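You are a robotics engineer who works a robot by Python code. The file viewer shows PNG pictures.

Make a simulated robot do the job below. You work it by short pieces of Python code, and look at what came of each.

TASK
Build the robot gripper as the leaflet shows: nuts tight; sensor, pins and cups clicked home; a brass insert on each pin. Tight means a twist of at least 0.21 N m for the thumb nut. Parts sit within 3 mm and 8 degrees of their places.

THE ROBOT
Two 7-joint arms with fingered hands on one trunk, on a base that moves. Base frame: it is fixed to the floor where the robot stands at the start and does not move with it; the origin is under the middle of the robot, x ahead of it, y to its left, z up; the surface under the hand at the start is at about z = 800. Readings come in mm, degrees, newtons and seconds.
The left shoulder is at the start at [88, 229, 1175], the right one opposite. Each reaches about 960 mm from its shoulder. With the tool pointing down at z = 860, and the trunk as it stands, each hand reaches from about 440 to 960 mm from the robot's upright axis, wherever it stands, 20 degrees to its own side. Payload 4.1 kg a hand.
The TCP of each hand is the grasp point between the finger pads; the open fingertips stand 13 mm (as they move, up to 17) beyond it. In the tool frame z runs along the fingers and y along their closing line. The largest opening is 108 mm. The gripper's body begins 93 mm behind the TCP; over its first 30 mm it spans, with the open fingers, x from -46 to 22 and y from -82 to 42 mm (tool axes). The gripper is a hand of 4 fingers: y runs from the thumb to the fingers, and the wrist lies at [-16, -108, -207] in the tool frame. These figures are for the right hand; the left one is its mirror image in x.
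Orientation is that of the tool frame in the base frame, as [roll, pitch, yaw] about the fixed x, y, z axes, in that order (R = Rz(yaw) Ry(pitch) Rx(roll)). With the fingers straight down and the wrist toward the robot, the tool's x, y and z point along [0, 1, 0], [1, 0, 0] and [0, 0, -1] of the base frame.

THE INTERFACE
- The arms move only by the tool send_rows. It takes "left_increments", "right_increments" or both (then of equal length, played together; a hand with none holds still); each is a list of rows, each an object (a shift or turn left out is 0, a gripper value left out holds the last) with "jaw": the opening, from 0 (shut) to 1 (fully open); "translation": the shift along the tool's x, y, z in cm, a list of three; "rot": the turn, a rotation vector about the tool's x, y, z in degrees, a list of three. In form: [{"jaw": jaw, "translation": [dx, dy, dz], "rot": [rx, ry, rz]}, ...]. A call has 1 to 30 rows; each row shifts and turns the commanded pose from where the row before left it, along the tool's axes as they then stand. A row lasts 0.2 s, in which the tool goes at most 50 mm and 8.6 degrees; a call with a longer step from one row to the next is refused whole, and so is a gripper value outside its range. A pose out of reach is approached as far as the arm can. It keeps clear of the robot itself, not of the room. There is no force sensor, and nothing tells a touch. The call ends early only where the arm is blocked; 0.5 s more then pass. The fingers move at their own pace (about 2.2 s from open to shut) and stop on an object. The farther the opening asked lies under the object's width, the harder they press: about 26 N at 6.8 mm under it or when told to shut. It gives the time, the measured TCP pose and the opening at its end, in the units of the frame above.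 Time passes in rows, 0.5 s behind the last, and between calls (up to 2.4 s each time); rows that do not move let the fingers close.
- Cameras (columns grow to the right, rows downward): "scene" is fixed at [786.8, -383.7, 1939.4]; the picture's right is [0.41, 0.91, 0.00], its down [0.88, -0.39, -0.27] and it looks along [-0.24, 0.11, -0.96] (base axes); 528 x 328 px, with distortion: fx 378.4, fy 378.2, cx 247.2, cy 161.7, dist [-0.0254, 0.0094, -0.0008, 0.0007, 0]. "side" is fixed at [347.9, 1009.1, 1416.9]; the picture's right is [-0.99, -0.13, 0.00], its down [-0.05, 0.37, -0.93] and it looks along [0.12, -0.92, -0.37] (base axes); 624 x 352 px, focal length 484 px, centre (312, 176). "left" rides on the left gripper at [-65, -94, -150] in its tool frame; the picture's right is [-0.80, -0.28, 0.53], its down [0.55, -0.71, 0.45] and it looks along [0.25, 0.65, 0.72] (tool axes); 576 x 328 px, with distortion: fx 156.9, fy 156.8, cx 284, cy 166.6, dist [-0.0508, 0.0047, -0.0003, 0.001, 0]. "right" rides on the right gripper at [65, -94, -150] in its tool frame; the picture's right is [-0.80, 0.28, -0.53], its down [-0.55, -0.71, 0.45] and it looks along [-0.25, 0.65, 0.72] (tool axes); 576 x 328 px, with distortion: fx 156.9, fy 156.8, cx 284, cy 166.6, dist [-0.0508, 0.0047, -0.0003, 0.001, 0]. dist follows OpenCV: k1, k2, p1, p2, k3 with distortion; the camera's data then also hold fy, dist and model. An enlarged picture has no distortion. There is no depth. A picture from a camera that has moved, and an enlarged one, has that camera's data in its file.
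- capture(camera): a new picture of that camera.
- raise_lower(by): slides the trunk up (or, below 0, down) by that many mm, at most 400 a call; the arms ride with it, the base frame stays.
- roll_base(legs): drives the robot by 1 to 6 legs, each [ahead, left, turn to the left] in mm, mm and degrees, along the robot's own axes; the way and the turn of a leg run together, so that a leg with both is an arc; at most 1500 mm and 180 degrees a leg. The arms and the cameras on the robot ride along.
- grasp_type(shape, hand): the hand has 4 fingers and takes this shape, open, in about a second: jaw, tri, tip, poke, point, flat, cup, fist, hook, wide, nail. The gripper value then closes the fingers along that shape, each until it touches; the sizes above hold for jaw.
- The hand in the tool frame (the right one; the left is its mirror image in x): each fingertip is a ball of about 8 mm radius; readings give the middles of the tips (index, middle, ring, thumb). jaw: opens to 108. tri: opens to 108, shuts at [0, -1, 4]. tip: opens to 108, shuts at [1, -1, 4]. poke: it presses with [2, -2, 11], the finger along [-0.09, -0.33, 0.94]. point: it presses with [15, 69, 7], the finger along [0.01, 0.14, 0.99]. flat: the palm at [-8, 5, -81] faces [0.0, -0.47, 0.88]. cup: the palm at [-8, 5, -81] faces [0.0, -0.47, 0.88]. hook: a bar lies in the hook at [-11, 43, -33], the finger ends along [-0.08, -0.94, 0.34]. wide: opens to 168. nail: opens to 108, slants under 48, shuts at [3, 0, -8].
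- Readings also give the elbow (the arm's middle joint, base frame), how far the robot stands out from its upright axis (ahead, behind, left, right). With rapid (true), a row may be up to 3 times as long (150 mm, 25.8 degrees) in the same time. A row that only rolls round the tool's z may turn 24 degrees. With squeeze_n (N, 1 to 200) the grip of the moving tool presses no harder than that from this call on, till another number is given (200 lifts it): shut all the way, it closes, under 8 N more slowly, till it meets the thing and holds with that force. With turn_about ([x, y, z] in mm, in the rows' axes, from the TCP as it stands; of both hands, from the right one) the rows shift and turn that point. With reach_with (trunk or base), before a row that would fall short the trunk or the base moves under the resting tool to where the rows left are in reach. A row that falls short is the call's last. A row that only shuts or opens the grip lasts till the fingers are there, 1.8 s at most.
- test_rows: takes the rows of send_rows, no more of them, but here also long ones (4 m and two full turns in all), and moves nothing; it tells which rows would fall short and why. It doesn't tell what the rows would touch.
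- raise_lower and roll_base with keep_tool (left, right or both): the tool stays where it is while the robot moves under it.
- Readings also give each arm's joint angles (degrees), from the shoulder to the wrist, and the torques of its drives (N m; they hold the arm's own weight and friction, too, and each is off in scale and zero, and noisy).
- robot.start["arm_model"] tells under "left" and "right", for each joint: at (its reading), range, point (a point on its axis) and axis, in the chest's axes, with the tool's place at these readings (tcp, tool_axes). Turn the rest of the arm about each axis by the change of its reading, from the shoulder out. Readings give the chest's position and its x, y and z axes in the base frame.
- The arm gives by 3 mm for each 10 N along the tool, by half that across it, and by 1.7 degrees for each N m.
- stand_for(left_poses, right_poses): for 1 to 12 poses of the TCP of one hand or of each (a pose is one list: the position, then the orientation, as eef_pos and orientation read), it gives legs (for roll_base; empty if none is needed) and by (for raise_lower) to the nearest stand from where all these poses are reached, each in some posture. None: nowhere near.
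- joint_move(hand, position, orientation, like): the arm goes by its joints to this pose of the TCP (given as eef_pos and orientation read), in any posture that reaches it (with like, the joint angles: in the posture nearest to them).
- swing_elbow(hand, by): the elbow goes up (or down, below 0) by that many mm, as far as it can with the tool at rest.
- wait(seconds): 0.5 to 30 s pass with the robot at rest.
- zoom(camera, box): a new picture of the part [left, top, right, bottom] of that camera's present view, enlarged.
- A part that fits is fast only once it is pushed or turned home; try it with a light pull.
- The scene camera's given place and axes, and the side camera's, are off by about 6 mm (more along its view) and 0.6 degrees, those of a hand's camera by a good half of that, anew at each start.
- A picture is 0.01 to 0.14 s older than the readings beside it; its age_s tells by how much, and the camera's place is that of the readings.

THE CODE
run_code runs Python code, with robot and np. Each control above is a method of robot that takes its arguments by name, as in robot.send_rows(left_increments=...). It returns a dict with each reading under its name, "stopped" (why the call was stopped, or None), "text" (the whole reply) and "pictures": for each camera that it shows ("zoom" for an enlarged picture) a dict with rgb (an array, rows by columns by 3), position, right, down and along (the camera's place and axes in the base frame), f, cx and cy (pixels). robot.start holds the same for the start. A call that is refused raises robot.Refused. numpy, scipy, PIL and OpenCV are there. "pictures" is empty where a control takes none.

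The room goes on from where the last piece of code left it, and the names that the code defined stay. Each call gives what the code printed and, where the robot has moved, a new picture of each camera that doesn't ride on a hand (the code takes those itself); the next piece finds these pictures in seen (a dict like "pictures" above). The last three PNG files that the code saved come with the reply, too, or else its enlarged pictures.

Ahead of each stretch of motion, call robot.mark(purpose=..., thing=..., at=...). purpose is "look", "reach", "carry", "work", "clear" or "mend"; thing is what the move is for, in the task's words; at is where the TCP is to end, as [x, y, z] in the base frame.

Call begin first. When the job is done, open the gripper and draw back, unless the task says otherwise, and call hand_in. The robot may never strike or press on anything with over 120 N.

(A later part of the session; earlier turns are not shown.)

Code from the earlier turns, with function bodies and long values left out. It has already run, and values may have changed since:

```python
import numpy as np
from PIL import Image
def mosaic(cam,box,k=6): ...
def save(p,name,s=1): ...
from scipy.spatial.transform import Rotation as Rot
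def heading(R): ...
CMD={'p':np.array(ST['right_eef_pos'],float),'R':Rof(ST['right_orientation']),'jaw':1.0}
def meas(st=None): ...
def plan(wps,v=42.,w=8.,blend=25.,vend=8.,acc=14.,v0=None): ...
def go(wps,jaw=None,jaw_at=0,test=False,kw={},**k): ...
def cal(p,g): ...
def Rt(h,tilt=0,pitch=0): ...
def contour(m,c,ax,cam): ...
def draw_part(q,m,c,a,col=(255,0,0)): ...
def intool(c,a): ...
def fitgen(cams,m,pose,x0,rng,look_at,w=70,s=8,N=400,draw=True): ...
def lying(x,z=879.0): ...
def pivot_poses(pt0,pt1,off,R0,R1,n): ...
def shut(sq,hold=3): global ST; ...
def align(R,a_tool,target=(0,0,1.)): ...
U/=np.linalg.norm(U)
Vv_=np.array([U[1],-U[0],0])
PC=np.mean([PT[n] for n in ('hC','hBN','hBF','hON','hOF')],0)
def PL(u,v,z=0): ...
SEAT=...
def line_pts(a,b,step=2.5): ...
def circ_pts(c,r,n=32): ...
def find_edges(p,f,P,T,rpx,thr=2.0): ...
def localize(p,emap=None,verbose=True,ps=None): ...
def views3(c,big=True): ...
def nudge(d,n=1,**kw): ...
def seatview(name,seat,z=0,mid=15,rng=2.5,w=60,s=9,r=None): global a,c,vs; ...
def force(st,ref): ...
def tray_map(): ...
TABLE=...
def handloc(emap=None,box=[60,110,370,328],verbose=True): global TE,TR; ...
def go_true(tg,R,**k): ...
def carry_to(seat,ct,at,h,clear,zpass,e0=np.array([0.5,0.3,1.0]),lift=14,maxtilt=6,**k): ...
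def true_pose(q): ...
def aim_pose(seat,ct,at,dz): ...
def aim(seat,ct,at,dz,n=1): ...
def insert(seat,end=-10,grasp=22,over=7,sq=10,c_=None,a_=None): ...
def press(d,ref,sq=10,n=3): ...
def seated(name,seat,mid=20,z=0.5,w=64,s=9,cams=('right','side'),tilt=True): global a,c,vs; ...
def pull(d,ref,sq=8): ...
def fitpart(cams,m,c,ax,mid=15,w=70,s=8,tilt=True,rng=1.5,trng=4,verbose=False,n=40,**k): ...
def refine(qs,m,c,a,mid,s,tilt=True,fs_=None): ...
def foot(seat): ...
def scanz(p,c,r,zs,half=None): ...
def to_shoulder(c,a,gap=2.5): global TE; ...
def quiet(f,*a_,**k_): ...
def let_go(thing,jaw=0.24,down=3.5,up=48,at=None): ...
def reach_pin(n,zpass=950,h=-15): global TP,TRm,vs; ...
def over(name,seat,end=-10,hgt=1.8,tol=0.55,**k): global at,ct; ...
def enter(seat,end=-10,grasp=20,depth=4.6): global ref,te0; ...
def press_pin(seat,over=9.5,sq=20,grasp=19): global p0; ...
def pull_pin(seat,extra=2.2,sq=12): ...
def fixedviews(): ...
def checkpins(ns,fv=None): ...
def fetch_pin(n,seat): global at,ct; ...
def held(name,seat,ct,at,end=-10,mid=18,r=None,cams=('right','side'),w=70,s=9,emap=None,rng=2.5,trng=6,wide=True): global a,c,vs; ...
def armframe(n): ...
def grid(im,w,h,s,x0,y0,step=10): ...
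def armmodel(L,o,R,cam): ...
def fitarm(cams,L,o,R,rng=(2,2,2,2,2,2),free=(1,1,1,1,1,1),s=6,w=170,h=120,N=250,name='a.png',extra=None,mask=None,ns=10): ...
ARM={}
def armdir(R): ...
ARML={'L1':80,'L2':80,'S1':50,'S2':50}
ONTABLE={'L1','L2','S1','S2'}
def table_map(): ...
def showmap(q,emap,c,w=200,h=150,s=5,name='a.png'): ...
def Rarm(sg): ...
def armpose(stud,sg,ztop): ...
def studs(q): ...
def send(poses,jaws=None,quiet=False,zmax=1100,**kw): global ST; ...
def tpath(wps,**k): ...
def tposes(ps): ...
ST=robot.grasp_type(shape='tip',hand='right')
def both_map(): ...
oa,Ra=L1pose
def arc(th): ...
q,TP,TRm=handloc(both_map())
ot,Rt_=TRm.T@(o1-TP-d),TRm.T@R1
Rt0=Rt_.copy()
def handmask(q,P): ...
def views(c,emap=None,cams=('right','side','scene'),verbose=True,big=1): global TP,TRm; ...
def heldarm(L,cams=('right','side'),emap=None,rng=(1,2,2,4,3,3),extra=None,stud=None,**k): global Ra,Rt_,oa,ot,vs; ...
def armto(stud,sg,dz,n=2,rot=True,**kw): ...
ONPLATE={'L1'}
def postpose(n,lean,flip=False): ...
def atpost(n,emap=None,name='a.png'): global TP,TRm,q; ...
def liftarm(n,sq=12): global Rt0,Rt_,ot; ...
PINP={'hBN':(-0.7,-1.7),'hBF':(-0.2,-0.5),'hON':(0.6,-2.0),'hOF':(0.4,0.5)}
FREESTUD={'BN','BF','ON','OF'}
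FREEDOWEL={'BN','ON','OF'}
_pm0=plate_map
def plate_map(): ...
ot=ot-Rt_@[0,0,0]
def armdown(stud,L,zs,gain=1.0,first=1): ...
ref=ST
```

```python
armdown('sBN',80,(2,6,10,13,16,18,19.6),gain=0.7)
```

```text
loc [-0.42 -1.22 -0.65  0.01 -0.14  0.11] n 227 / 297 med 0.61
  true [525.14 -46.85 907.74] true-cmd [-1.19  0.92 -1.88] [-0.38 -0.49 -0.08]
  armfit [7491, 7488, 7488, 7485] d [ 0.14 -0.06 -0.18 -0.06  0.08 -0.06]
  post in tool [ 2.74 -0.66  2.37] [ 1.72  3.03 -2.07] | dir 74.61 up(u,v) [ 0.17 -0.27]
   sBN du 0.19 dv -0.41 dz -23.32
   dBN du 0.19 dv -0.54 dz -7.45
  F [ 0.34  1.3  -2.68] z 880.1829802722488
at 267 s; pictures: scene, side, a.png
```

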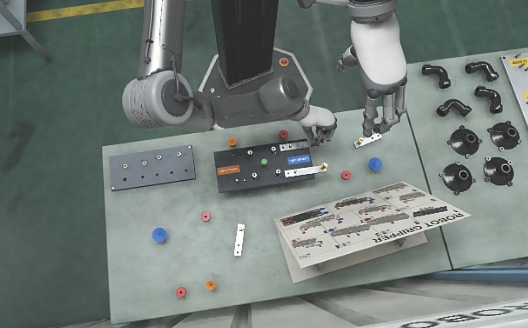

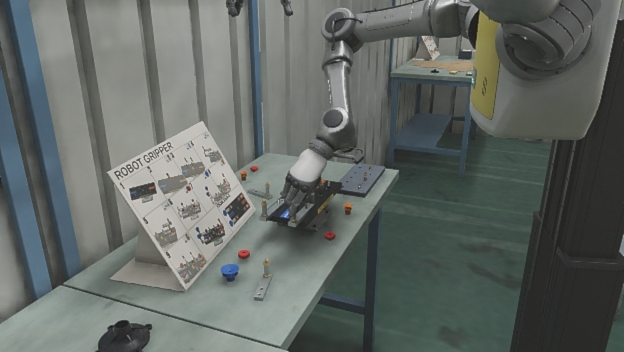

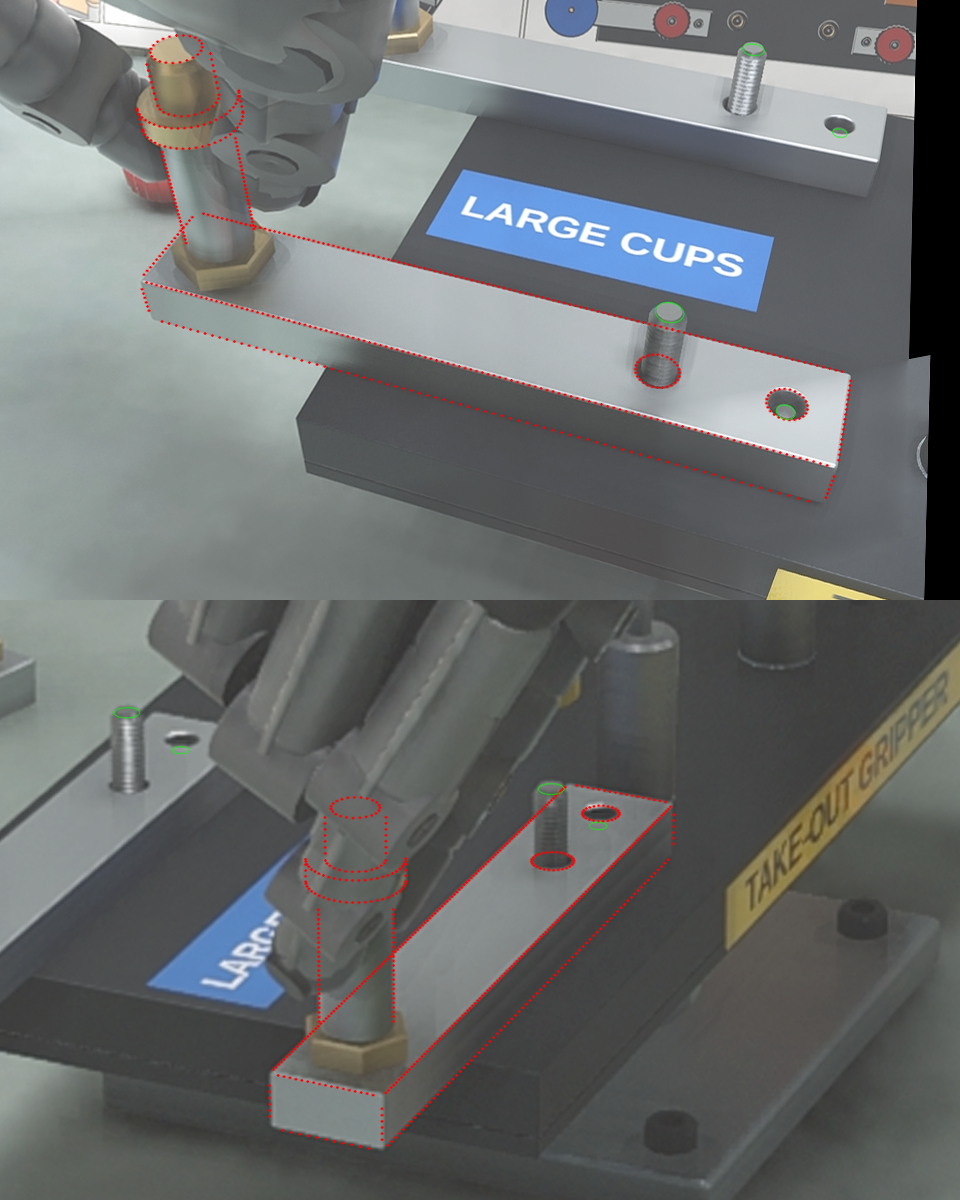

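```python
ARM['L2']=(np.r_[oa[:2],880.0],Ra.copy()); ONPLATE.add('L2'); FREEDOWEL.discard('BN')
sc=cal(mosaic('scene',[340,120,400,160]),'scene'); sd=cal(mosaic('side',[240,250,290,305]),'side')
ARM['S2']=fitarm([sc,sd],50,*ARM['S2'],rng=(.5,.5,0,0,0,1),free=(1,1,0,0,0,1),N=20,ns=2,name=None)
tg,R=postpose('S2',20,True); p0=CMD['p'].copy(); print(tg,heading(R))
robot.mark(purpose="clear",thing="long arm",at=[float(v) for v in p0+[0,0,45]])
send([(p0,CMD['R'])]*3,[0.27,None,None],quiet=True); print(ST['right_fingertips'])
robot.mark(purpose="reach",thing="short arm",at=[float(v) for v in tg])
go([(p0+[0,0,52],None),(np.r_[tg[:2]+[-4,-15],945],R),(tg+[0,0,36],R)],v=40,v0=7,vend=6,acc=11,blend=[16,45])
print(ST['right_joint angles'],ST['right_elbow'])
o1,R1,d=atpost('S2')
```

```text
armfit [4455, 4455, 4454] d [-0.66  0.22  0.    0.    0.    0.14]
[562.13  96.54 838.01] 88.75991882335832
[[0.4, 23.6, 4.7], [-10.1, -3.7, -52.1], [-27.2, -8.1, -60.0], [-0.8, -23.5, 2.6]]
 t 271.9 pos [563.   97.5 873.2] h 88.7 err [ 0.87  0.96 -0.81] rerr [-0.19 -0.2  -0.03] w 29.4 stopped None
[79.6, 23.1, -120.9, 91.2, -2.0, -18.8, 68.0] [466.8, -270.7, 1287.9]
  loc [-2.78 -0.94 -0.58 -0.1  -0.29  0.06] n 430 / 517 med 0.39
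  true [561.43  97.56 873.17] true-cmd [-0.7   1.02 -0.84] [ 0.07 -0.51  0.07]
  armfit [2094, 2094, 2094] d [ 0.01  0.04  0.   -0.   -0.   -0.04]
  to go [  0.68  -1.23 -35.17]
at 272 s; pictures: scene, side, a.png
```

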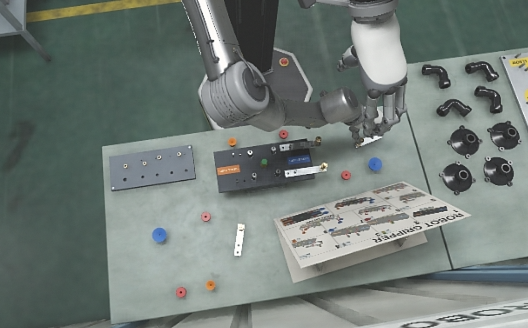

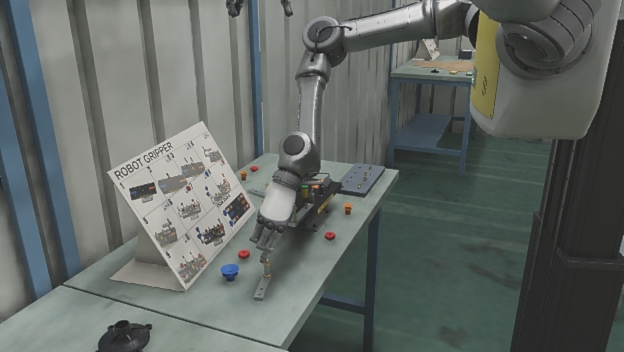

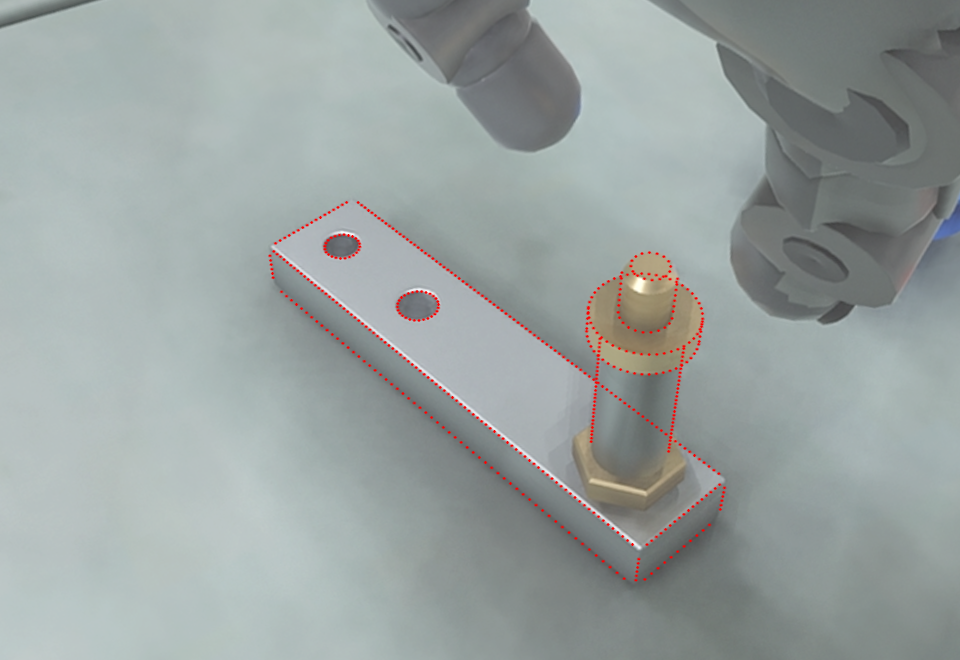

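```python
def descend_post(n):
    global o1,R1,d
    go([(CMD['p']+d+TRm@[0.3,0,0],None)],v=14,v0=5,vend=4,acc=5)
    o1,R1,d=atpost(n,name=None); t=TRm.T@d; lat=t[0]*0.94-t[2]*0.34+0.3; print('  lateral',lat,t); return abs(lat)<0.7 and abs(t[1])<1.5
dest=PL(-135,-40,38)
if descend_post('S2'): liftarm('S2',11)
```

```text
t 273.3 pos [562.8  95.8 836.6] h 88.7 err [ 0.27  0.48 -2.14] rerr [-0.19 -0.2  -0.03] w 29.4 stopped None
  loc [-1.55 -1.67 -0.21 -0.05 -0.31  0.15] n 391 / 504 med 0.44
  true [561.73  96.9  837.07] true-cmd [-0.8   1.58 -1.67] [-0.06 -0.41  0.08]
  armfit [2058, 2058, 2058] d [ 0.02  0.04  0.    0.    0.   -0.07]
  to go [ 0.37 -0.58  0.94]
  lateral -0.0879272009409966 [-0.68 -0.57 -0.75]
shut t 275.7 pos [563.   95.7 836.6] h 88.7 err [ 0.47  0.38 -2.14] rerr [-0.19 -0.2  -0.03] w 7.7 stopped None
  tips [[1.4, 9.6, 4.5], [-9.2, -3.1, -60.8], [-26.9, -4.4, -69.5], [-0.5, -14.9, 2.7]]
 t 277.1 pos [563.1  97.1 859.4] h 88.7 err [ 0.57  1.78 -1.34] rerr [-0.19 -0.2  -0.03] w 9.3 stopped None
[[2.6, 9.5, 3.6], [-8.5, -1.3, -62.6], [-27.0, -5.5, -69.7], [-1.0, -14.0, 3.5]]
  loc [-0.1  -0.4  -0.96 -0.01  0.01  0.01] n 41 / 44 med 0.25
  true [562.04  96.47 858.42] true-cmd [-0.49  1.15 -2.32] [-0.23 -0.23  0.03]
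  armfit [1143, 1130, 988, 974, 878] d [ 2.58  0.89 -2.75  0.99 -5.75 -4.93]
  post in tool [ 1.79 -2.28  1.75] [ 7.11 -0.97  2.62] | dir -96.34 up(u,v) [ 5.65 -1.96]
at 277 s; pictures: scene, side, a.png
```

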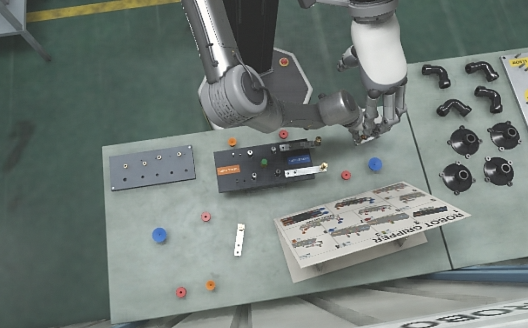

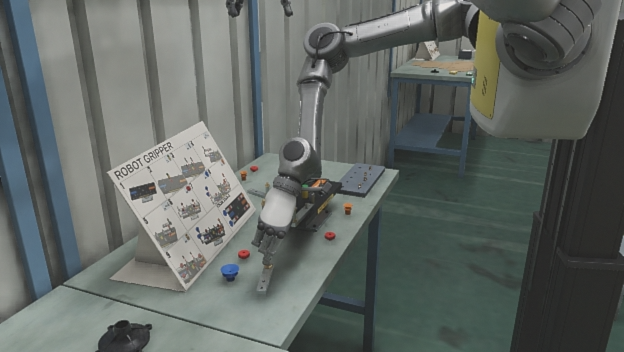

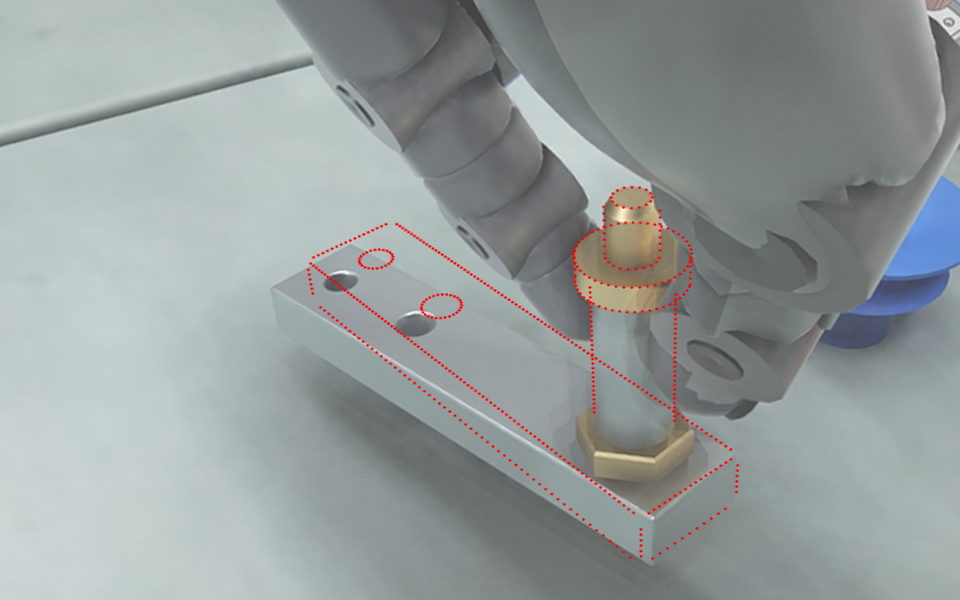

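```python
Rt_=Rt0@Rot.from_rotvec(np.radians([0,-5,5])).as_matrix(); ot=np.array([1.8,-2.2,2])-Rt_@[50,0,24.5]
heldarm(50,('right','side'),table_map(),rng=(1.5,3,3,4,4,5),N=900,ns=14,w=130)
```

```text
loc [-0.1  -0.4  -0.96 -0.01  0.01  0.01] n 41 / 44 med 0.26
  true [562.03  96.47 858.42] true-cmd [-0.49  1.15 -2.32] [-0.23 -0.23  0.03]
  armfit [3418, 3415, 3415, 3414, 3414, 3414, 3414, 3413, 3375, 3125, 3115, 2935, 2912, 2743, 2595] d [ 1.07  1.25 -0.28 -0.35 -1.4  -3.49]
  post in tool [ 2.19 -2.75  1.21] [ 5.49  0.15 -3.64] | dir -89.82 up(u,v) [ 6.44 -1.34]
at 277 s; pictures: a.png
```

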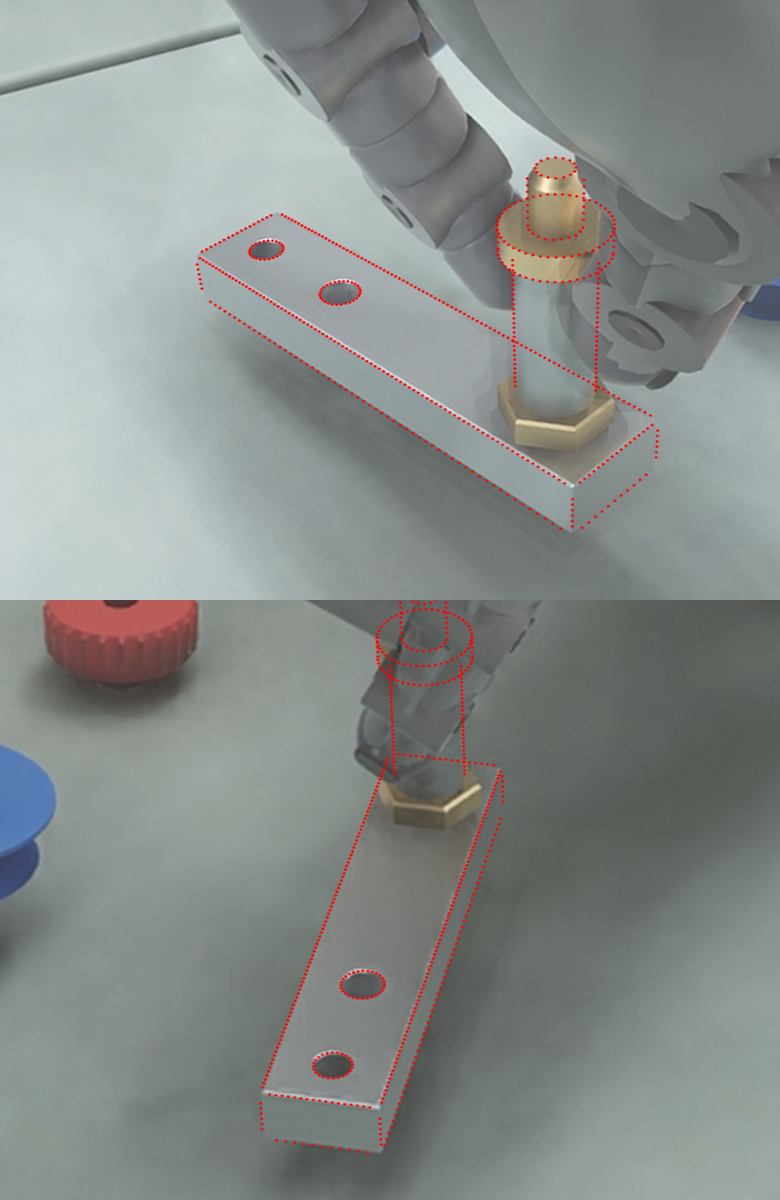

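```python
p,R=armpose('sON',-1,893.5+10+6); p=p-[-0.3,1.2,-1]; p0=CMD['p'].copy(); print(Rot.from_matrix(R).as_euler('xyz',degrees=True))
go([(np.r_[p0[:2]+[-10,-35],965],R)],v=30,v0=8,vend=14,acc=8); print(ST['right_fingertips'])
heldarm(50,('right','side'),both_map(),rng=(1.5,2,2,3,3,3),N=500,ns=8,w=130)
```

```text
[173.22  20.35 161.25]
 t 278.8 pos [551.   60.6 963.3] h 73.9 err [-1.53  0.28 -1.7 ] rerr [ 0.02 -0.27  0.29] w 8.6 stopped None
[[1.5, 8.7, 3.7], [-8.5, -1.3, -62.6], [-27.0, -3.2, -71.2], [-0.6, -13.5, 3.5]]
  loc [-0.78 -3.3  -1.55  0.36 -0.05  0.07] n 166 / 203 med 0.32
  true [549.97  60.64 963.55] true-cmd [-2.56  0.32 -1.45] [-0.16 -0.36 -0.01]
  armfit [3425, 3407, 3406, 3402, 3400, 3398, 3398, 3397, 3396] d [-0.6   0.78  0.29  0.57  0.7  -0.59]
  post in tool [ 2.03 -2.39  1.46] [ 5.02 -0.45 -2.87] | dir -105.63 up(u,v) [-0.64 -0.97]
at 279 s; pictures: scene, side, a.png
```

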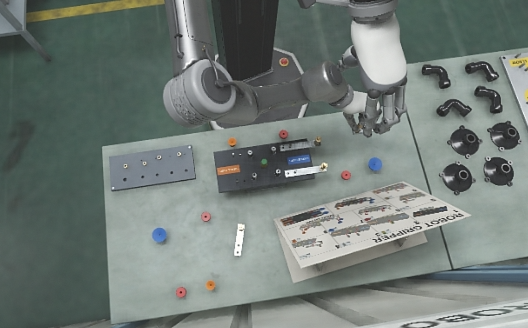

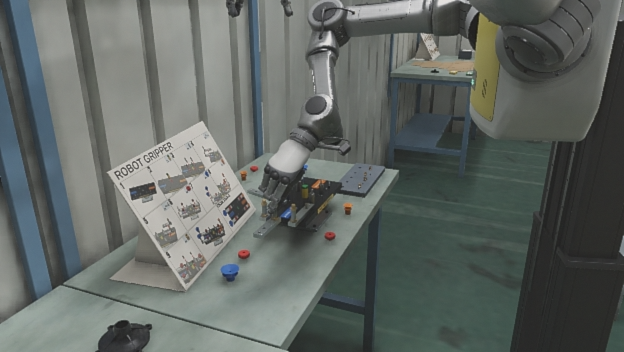

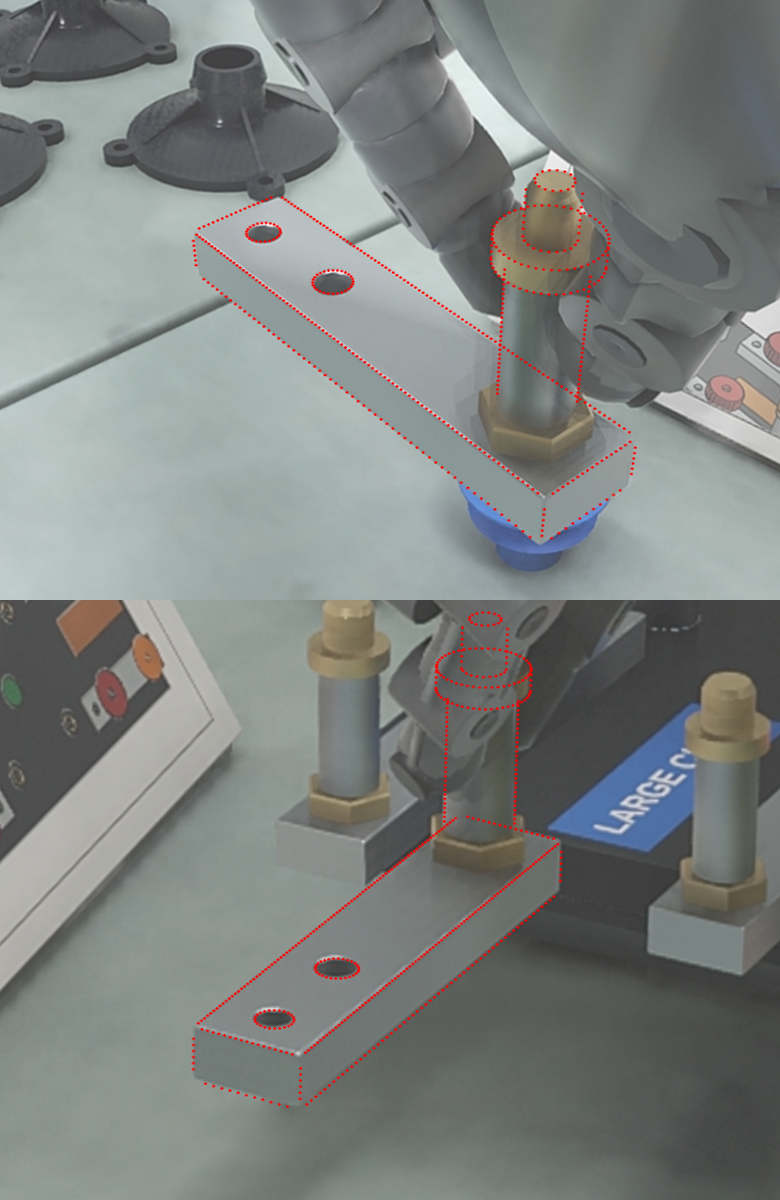

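```python
p,R=armpose('sON',-1,893.5+10+5); p=p-[-0.6,1.0,-1.5]; p0=CMD['p'].copy()
wp=[(np.r_[p0[:2]+[-12,-45],980],R),(np.r_[p[:2]+[14,50],976],R),(np.r_[p[:2],964],R),(p,R)]
ps=plan(wp,v=40,w=8,v0=10,vend=4,acc=8,blend=[25,25,10])
for pp_,R_ in ps[1::2]:
    e=pp_+R_@(ot+Rt_@[-30,0,-10]); print(pp_.round(),'end u,v,z',round((e-PC)@U),round((e-PC)@Vv_),round(e[2]))
send(ps); print(ST['right_fingertips'],ST['right_joint angles'],ST['right_elbow'])
heldarm(50,('right','side','scene'),extra=studs,stud='sON',w=130,N=400)
```

```text
[546.  36. 973.] end u,v,z 330 -41 937
[532. -17. 980.] end u,v,z 274 -41 943
[513. -90. 979.] end u,v,z 199 -40 942
[ 494. -162.  978.] end u,v,z 124 -40 941
[ 476. -235.  977.] end u,v,z 50 -39 940
[ 458. -303.  972.] end u,v,z -21 -39 935
[ 448. -336.  952.] end u,v,z -56 -39 915
[ 448. -336.  937.] end u,v,z -56 -39 900
 t 283.3 pos [ 448.  -337.1  935.2] h 74.4 err [-0.22 -0.86 -1.58] rerr [ 0.21 -0.26  0.19] w 8.5 stopped None
[[1.5, 8.7, 3.7], [-8.5, -1.3, -62.6], [-27.0, -3.2, -71.2], [-0.6, -13.5, 3.5]] [19.9, 87.6, -69.1, 115.5, -31.8, 5.7, 59.4] [139.9, -620.5, 1315.5]
  loc [-0.82 -0.73 -1.18 -0.04 -0.04  0.04] n 554 / 699 med 0.41
  true [ 446.88 -335.79  934.86] true-cmd [-1.34  0.45 -1.92] [ 0.18 -0.33  0.19]
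  armfit [6521, 6520, 6517, 6516, 6516, 6516, 6516, 6516, 6516, 6515, 6509] d [-0.11 -0.18 -0.41 -0.65 -0.54 -0.57]
  post in tool [ 2.35 -2.12  1.46] [ 5.73  0.17 -2.5 ] | dir -105.42 up(u,v) [0.28 0.37]
   sON du -0.60 dv -0.75 dz 4.23
   dON du -0.60 dv -0.61 dz 19.93
at 283 s; pictures: scene, side, a.png
```

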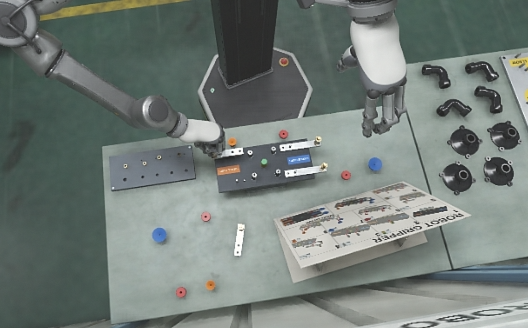

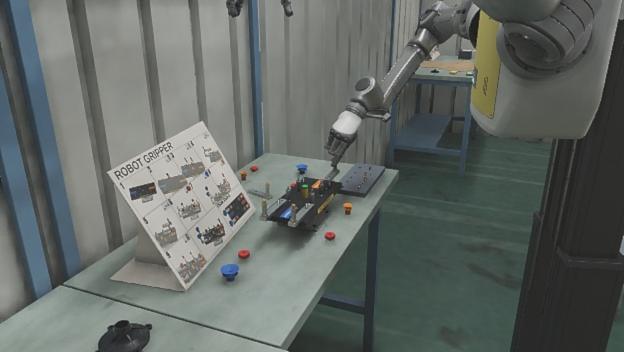

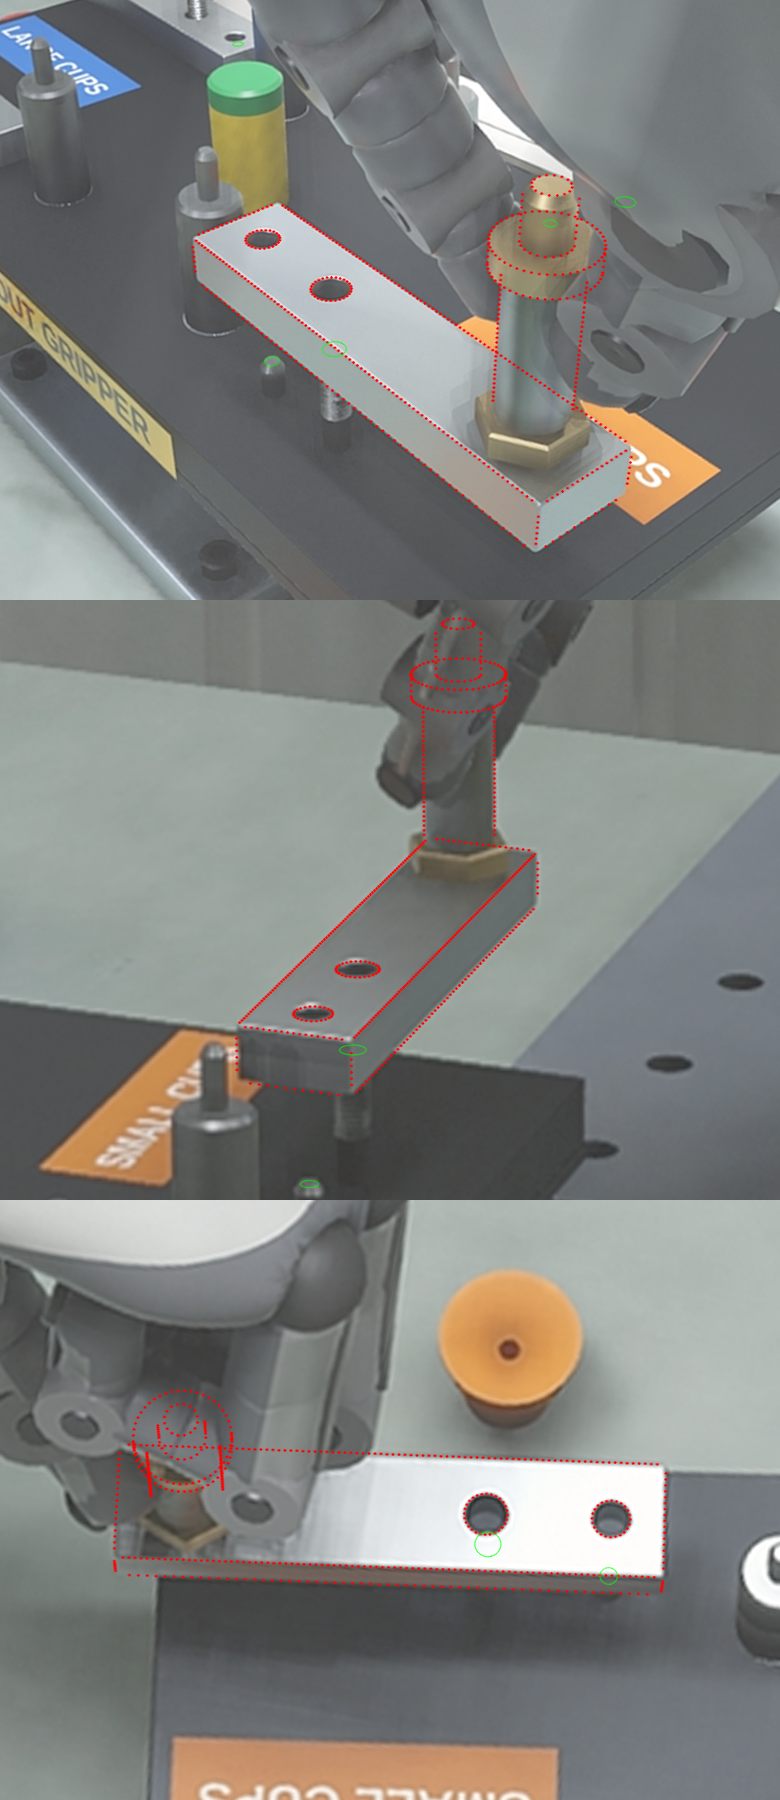

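```python
ref=ST; armdown('sON',50,(1.5,3,5,8))
```

```text
loc [-0.22 -1.18 -1.11  0.07 -0.01 -0.06] n 534 / 676 med 0.43
  true [ 448.22 -334.96  926.35] true-cmd [-0.87  0.89 -2.44] [ 0.2  -0.32  0.21]
  armfit [6565, 6554, 6552, 6524] d [ 0.6  -0.89 -1.66  2.01 -2.28  1.65]
  post in tool [ 3.02 -1.99  1.56] [ 7.25 -1.75 -4.94] | dir -103.76 up(u,v) [ 2.52 -1.64]
   sON du -0.70 dv -0.49 dz -6.54
   dON du -0.72 dv -0.95 dz 8.32
  F [-1.29 -0.21  1.55] z 896.9444550123109
at 285 s; pictures: scene, side, a.png
```

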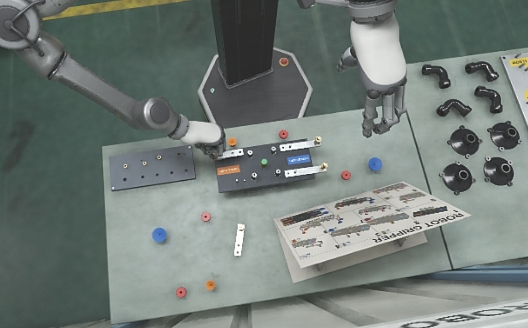

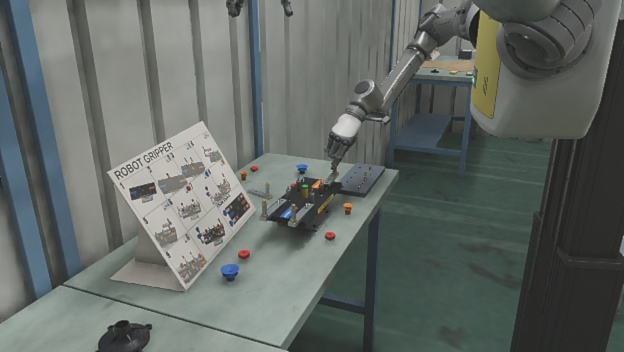

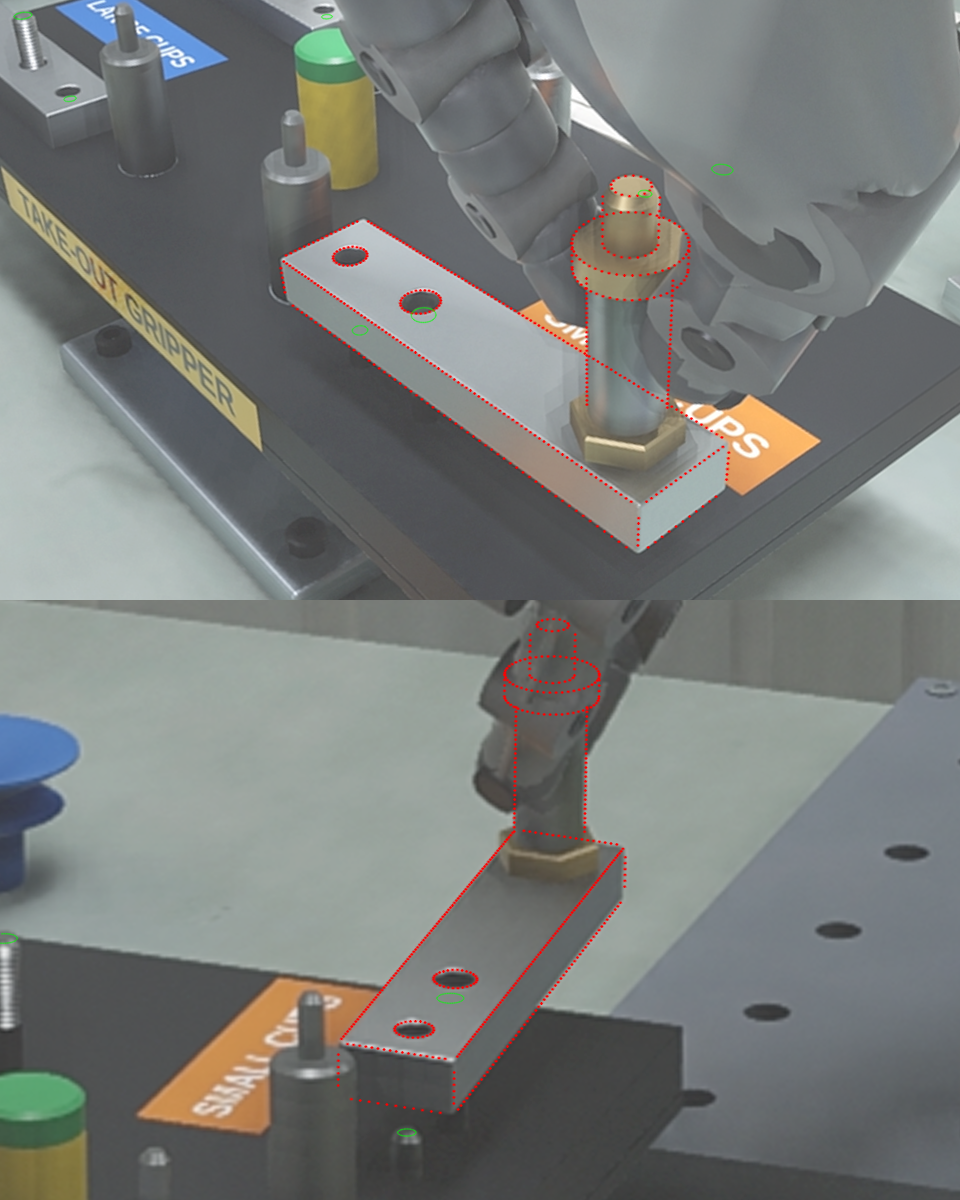

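```python
p0=CMD['p']+0.9*U-0.3*Vv_
send([(p0-[0,0,z],CMD['R']) for z in (2,5.5,9,12,15,17.5)],quiet=True)
heldarm(50,('right','side','scene'),extra=studs,stud='sON',rng=(1,1,2,2,3,2),N=300,ns=5,w=130); print('  F',force(ST,ref),'z',oa[2])
```

```text
loc [-0.31 -0.55  0.41  0.01 -0.02  0.06] n 494 / 618 med 0.45
  true [ 449.15 -334.16  909.8 ] true-cmd [ 0.12  0.75 -1.48] [ 0.19 -0.37  0.21]
  armfit [6318, 6317, 6316, 6316, 6315, 6217] d [ 0.43  0.09  0.97 -2.08  1.2  -1.04]
  post in tool [ 2.76 -2.75  1.27] [ 6.55  0.27 -3.43] | dir -104.79 up(u,v) [1.35 0.41]
   sON du 0.28 dv 0.01 dz -21.78
   dON du 0.27 dv -0.08 dz -6.47
  F [0.07 0.86 0.22] z 881.7202686971045
at 286 s; pictures: scene, side, a.png
```

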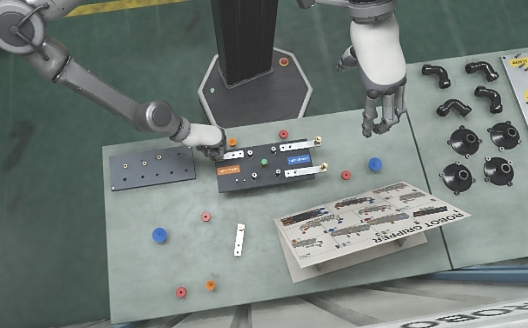

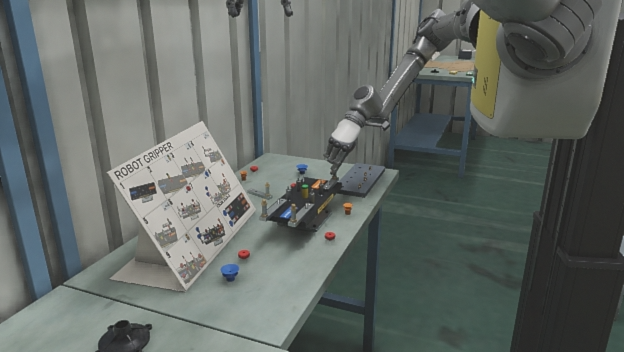

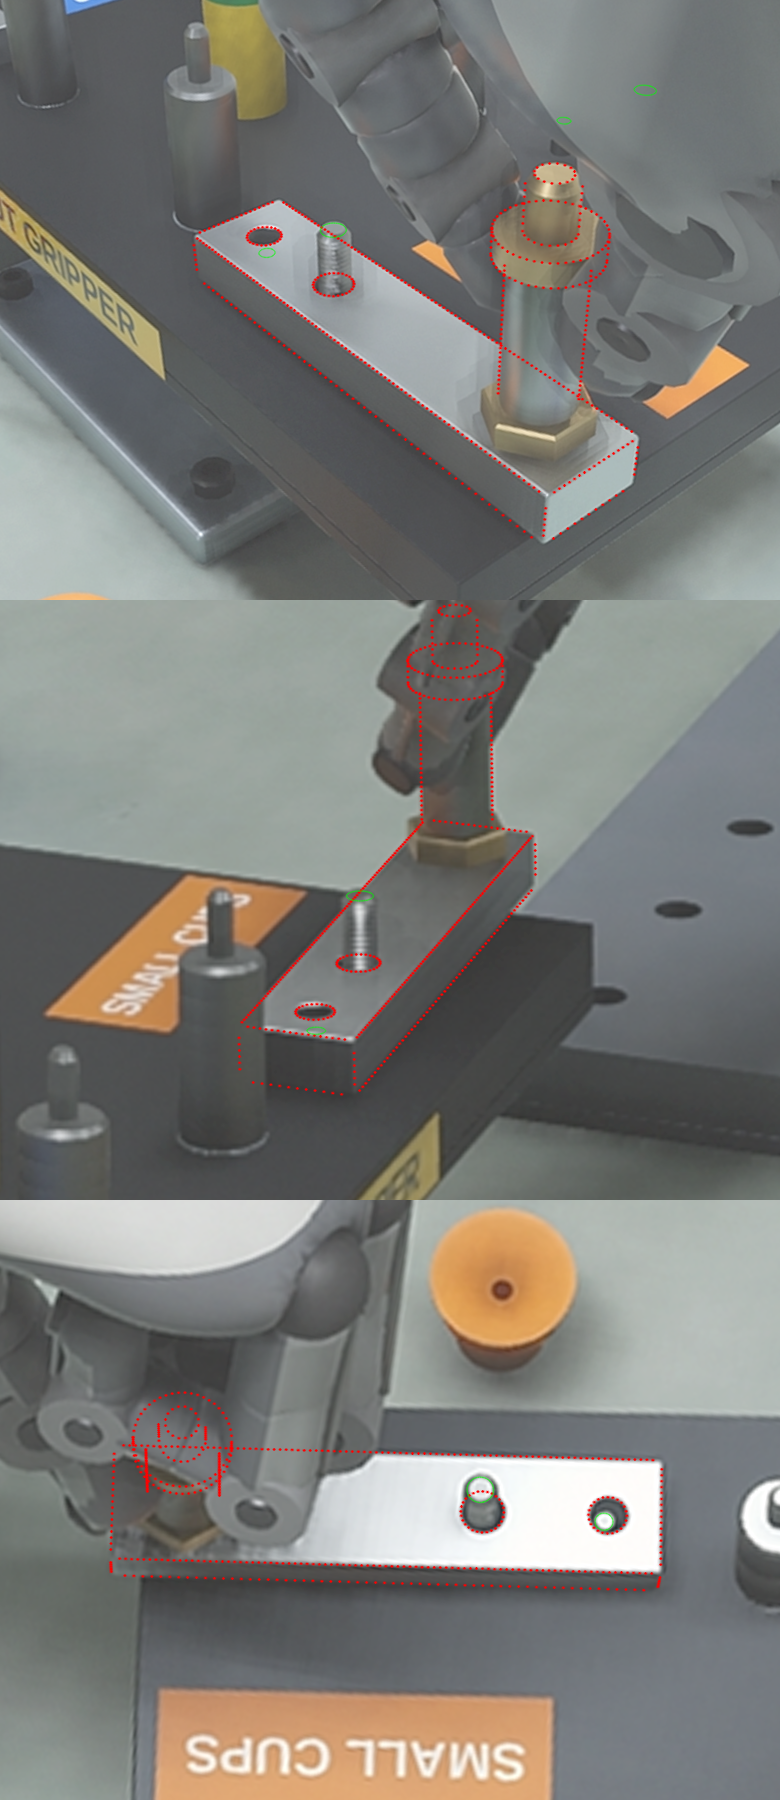

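```python
p0=CMD['p']-[0,0,2.4]
send([(p0,CMD['R'])],quiet=True)
robot.mark(purpose="clear",thing="short arm",at=[float(v) for v in p0+[0,0,45]])
send([(p0,CMD['R'])]*3,[0.27,None,None],quiet=True)
heldarm(50,('right','side','scene'),extra=studs,stud='sON',rng=(1,1,2,2,3,2),N=200,ns=4,w=130,name='b.png'); print(oa)
ARM['S2']=(np.r_[oa[:2],880.0],Ra.copy()); ONPLATE.add('S2'); FREEDOWEL.discard('ON')
assert abs(oa[2]-880)<0.6
tg,R=postpose('S1',20,True); print(tg,heading(R))
robot.mark(purpose="reach",thing="short arm",at=[float(v) for v in tg])
Rm=Rt(35,20)
go([(p0+[0,0,50],None),(np.r_[560,-350,962],Rm),(np.r_[tg[:2],925],R),(tg+[0,0,36],R)],v=40,w=8.3,v0=7,vend=6,acc=11,blend=[14,40,25])
print(ST['right_joint angles'],ST['right_elbow'])
o1,R1,d=atpost('S1',both_map())
```

```text
loc [-0.61 -1.78 -0.72 -0.01 -0.02  0.04] n 469 / 593 med 0.46
  true [ 449.17 -334.06  907.23] true-cmd [ 0.13  0.84 -1.65] [ 0.22 -0.36  0.2 ]
  armfit [6478, 6476, 6476, 6476, 6474] d [ 0.31  0.28  0.28  0.25  1.22 -0.2 ]
  post in tool [ 2.8  -3.5   1.63] [ 5.47  0.01 -2.83] | dir -105.01 up(u,v) [0.1  0.18]
   sON du 0.43 dv 0.41 dz -23.70
   dON du 0.43 dv 0.40 dz -7.94
[ 459.18 -288.34  879.8 ]
[ 657.59 -351.32  838.02] -30.960389850540988
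 t 293.1 pos [ 659.1 -350.   872.6] h -31.0 err [ 1.51  1.32 -1.42] rerr [ 0.22 -0.02 -0.07] w 30.3 stopped None
[66.2, 49.5, -105.4, 92.5, 37.9, -75.1, 106.6] [398.0, -449.0, 1274.3]
  loc [ 0.57  0.72 -0.6  -0.1  -0.05 -0.01] n 509 / 588 med 0.37
  true [ 658.5  -350.33  872.82] true-cmd [ 0.91  1.   -1.21] [ 0.1  -0.06 -0.04]
  armfit [1884, 1884, 1884] d [-0.01  0.    0.    0.    0.   -0.06]
  to go [ -1.06  -0.88 -34.79]
at 293 s; pictures: scene, side, b.png, a.png
```

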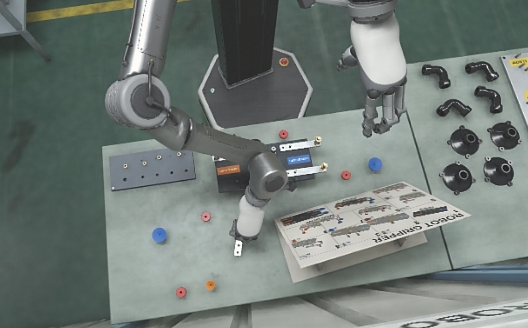

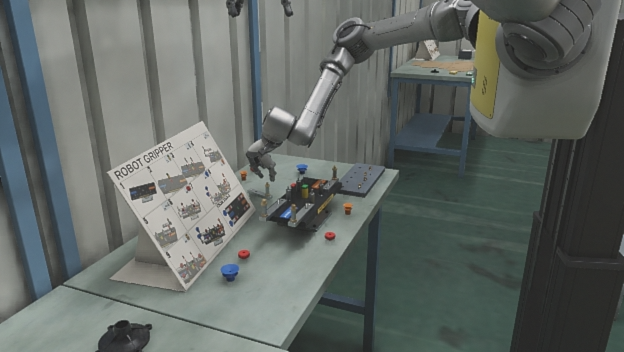

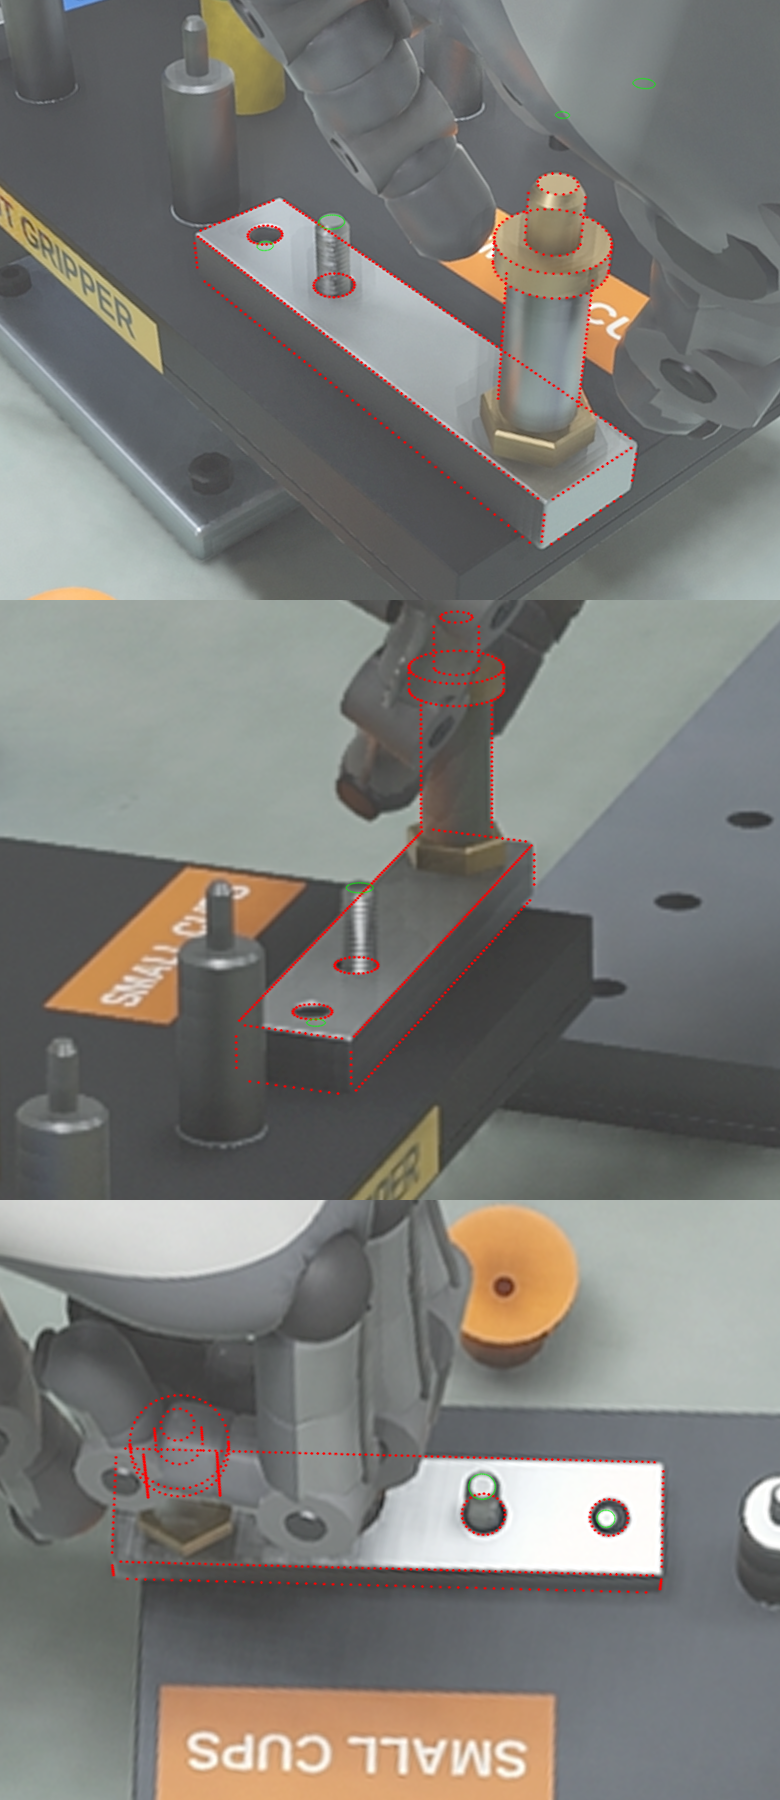

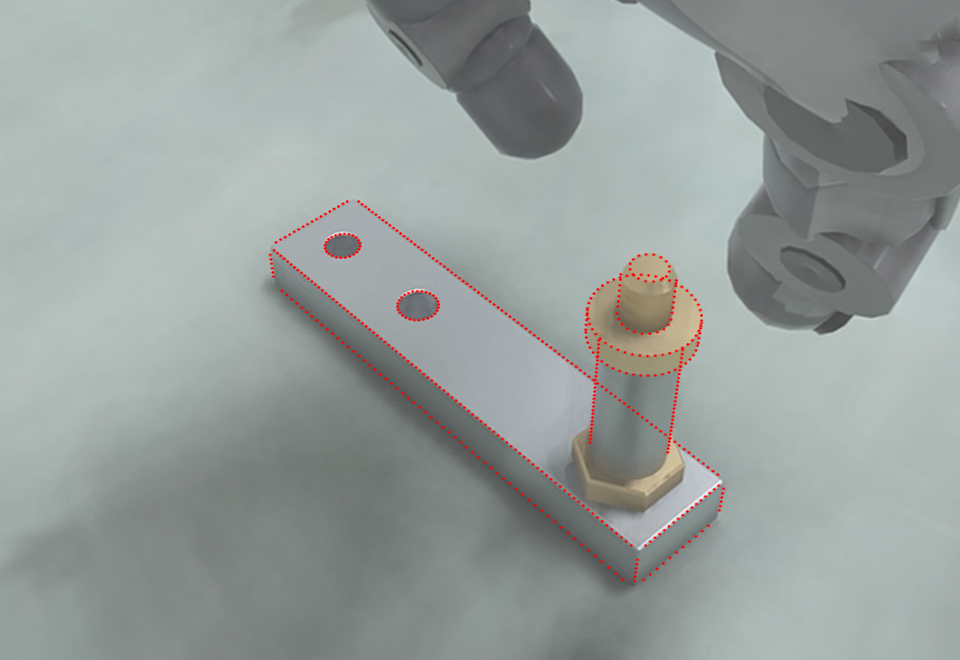

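```python
go([(CMD['p']+d+TRm@[1.6,0.5,-0.6],None)],v=14,v0=5,vend=4,acc=5)
o1,R1,d=atpost('S1',both_map(),name=None); t=TRm.T@d; lat=t[0]*0.94-t[2]*0.34; print('  lateral',lat,t)
dest=PL(-135,40,38)
if -2.4<lat<-1.0:
    shut(12,5); ot,Rt_=TRm.T@(o1-TP),TRm.T@R1; Rt0=Rt_.copy(); ONTABLE.discard('S1')
    robot.mark(purpose="carry",thing="short arm",at=[float(v) for v in dest])
    go([(CMD['p']+[0,0,22],None)],v=10,v0=3,acc=4,vend=8); print(ST['right_fingertips'])
    heldarm(50,('right','side'),both_map(),rng=(1.5,3,3,4,5,5),N=900,ns=12,w=130)
```

```text
t 294.5 pos [ 659.2 -350.2  838.2] h -31.0 err [ 1.36  0.8  -1.05] rerr [ 0.22 -0.02 -0.07] w 30.3 stopped None
  loc [-0.3  -0.31 -0.49 -0.17  0.02  0.05] n 467 / 541 med 0.48
  true [ 659.23 -349.92  839.  ] true-cmd [ 1.39  1.08 -0.25] [ 0.12 -0.07 -0.02]
  armfit [1900, 1900, 1900] d [-0.02  0.01  0.    0.    0.    0.08]
  to go [-1.83 -1.37 -0.98]
  lateral -2.1176853943202705 [-1.66 -0.86  1.64]
shut t 297.0 pos [ 659.2 -350.1  838.5] h -31.1 err [ 1.36  0.9  -0.75] rerr [ 0.26 -0.15 -0.14] w 7.6 stopped None
  tips [[1.7, 9.7, 4.2], [-9.4, -2.9, -62.7], [-27.2, -5.7, -69.6], [0.0, -13.1, 2.6]]
 t 298.3 pos [ 659.1 -349.3  860.3] h -31.1 err [ 1.26  1.7  -0.95] rerr [ 0.09 -0.05 -0.14] w 6.8 stopped None
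[[2.4, 9.3, 5.2], [-8.3, -2.8, -64.0], [-27.0, -4.0, -71.5], [0.0, -13.1, 2.6]]
  loc [ 1.34 -0.35 -1.54 -0.11 -0.02 -0.24] n 110 / 121 med 0.13
  true [ 659.89 -350.29  861.59] true-cmd [2.04 0.71 0.34] [ 0.27 -0.27 -0.1 ]
  armfit [3353, 3353, 3353, 3352, 3352, 3299, 2550, 2143, 2127, 2119, 2109, 1955, 1929] d [ 1.35 -1.38 -4.31 -1.63 -6.5   2.45]
  post in tool [-1.52 -1.16  6.22] [ 5.28  1.62 -4.51] | dir 151.62 up(u,v) [-3.41  5.7 ]
at 298 s; pictures: scene, side, a.png
```

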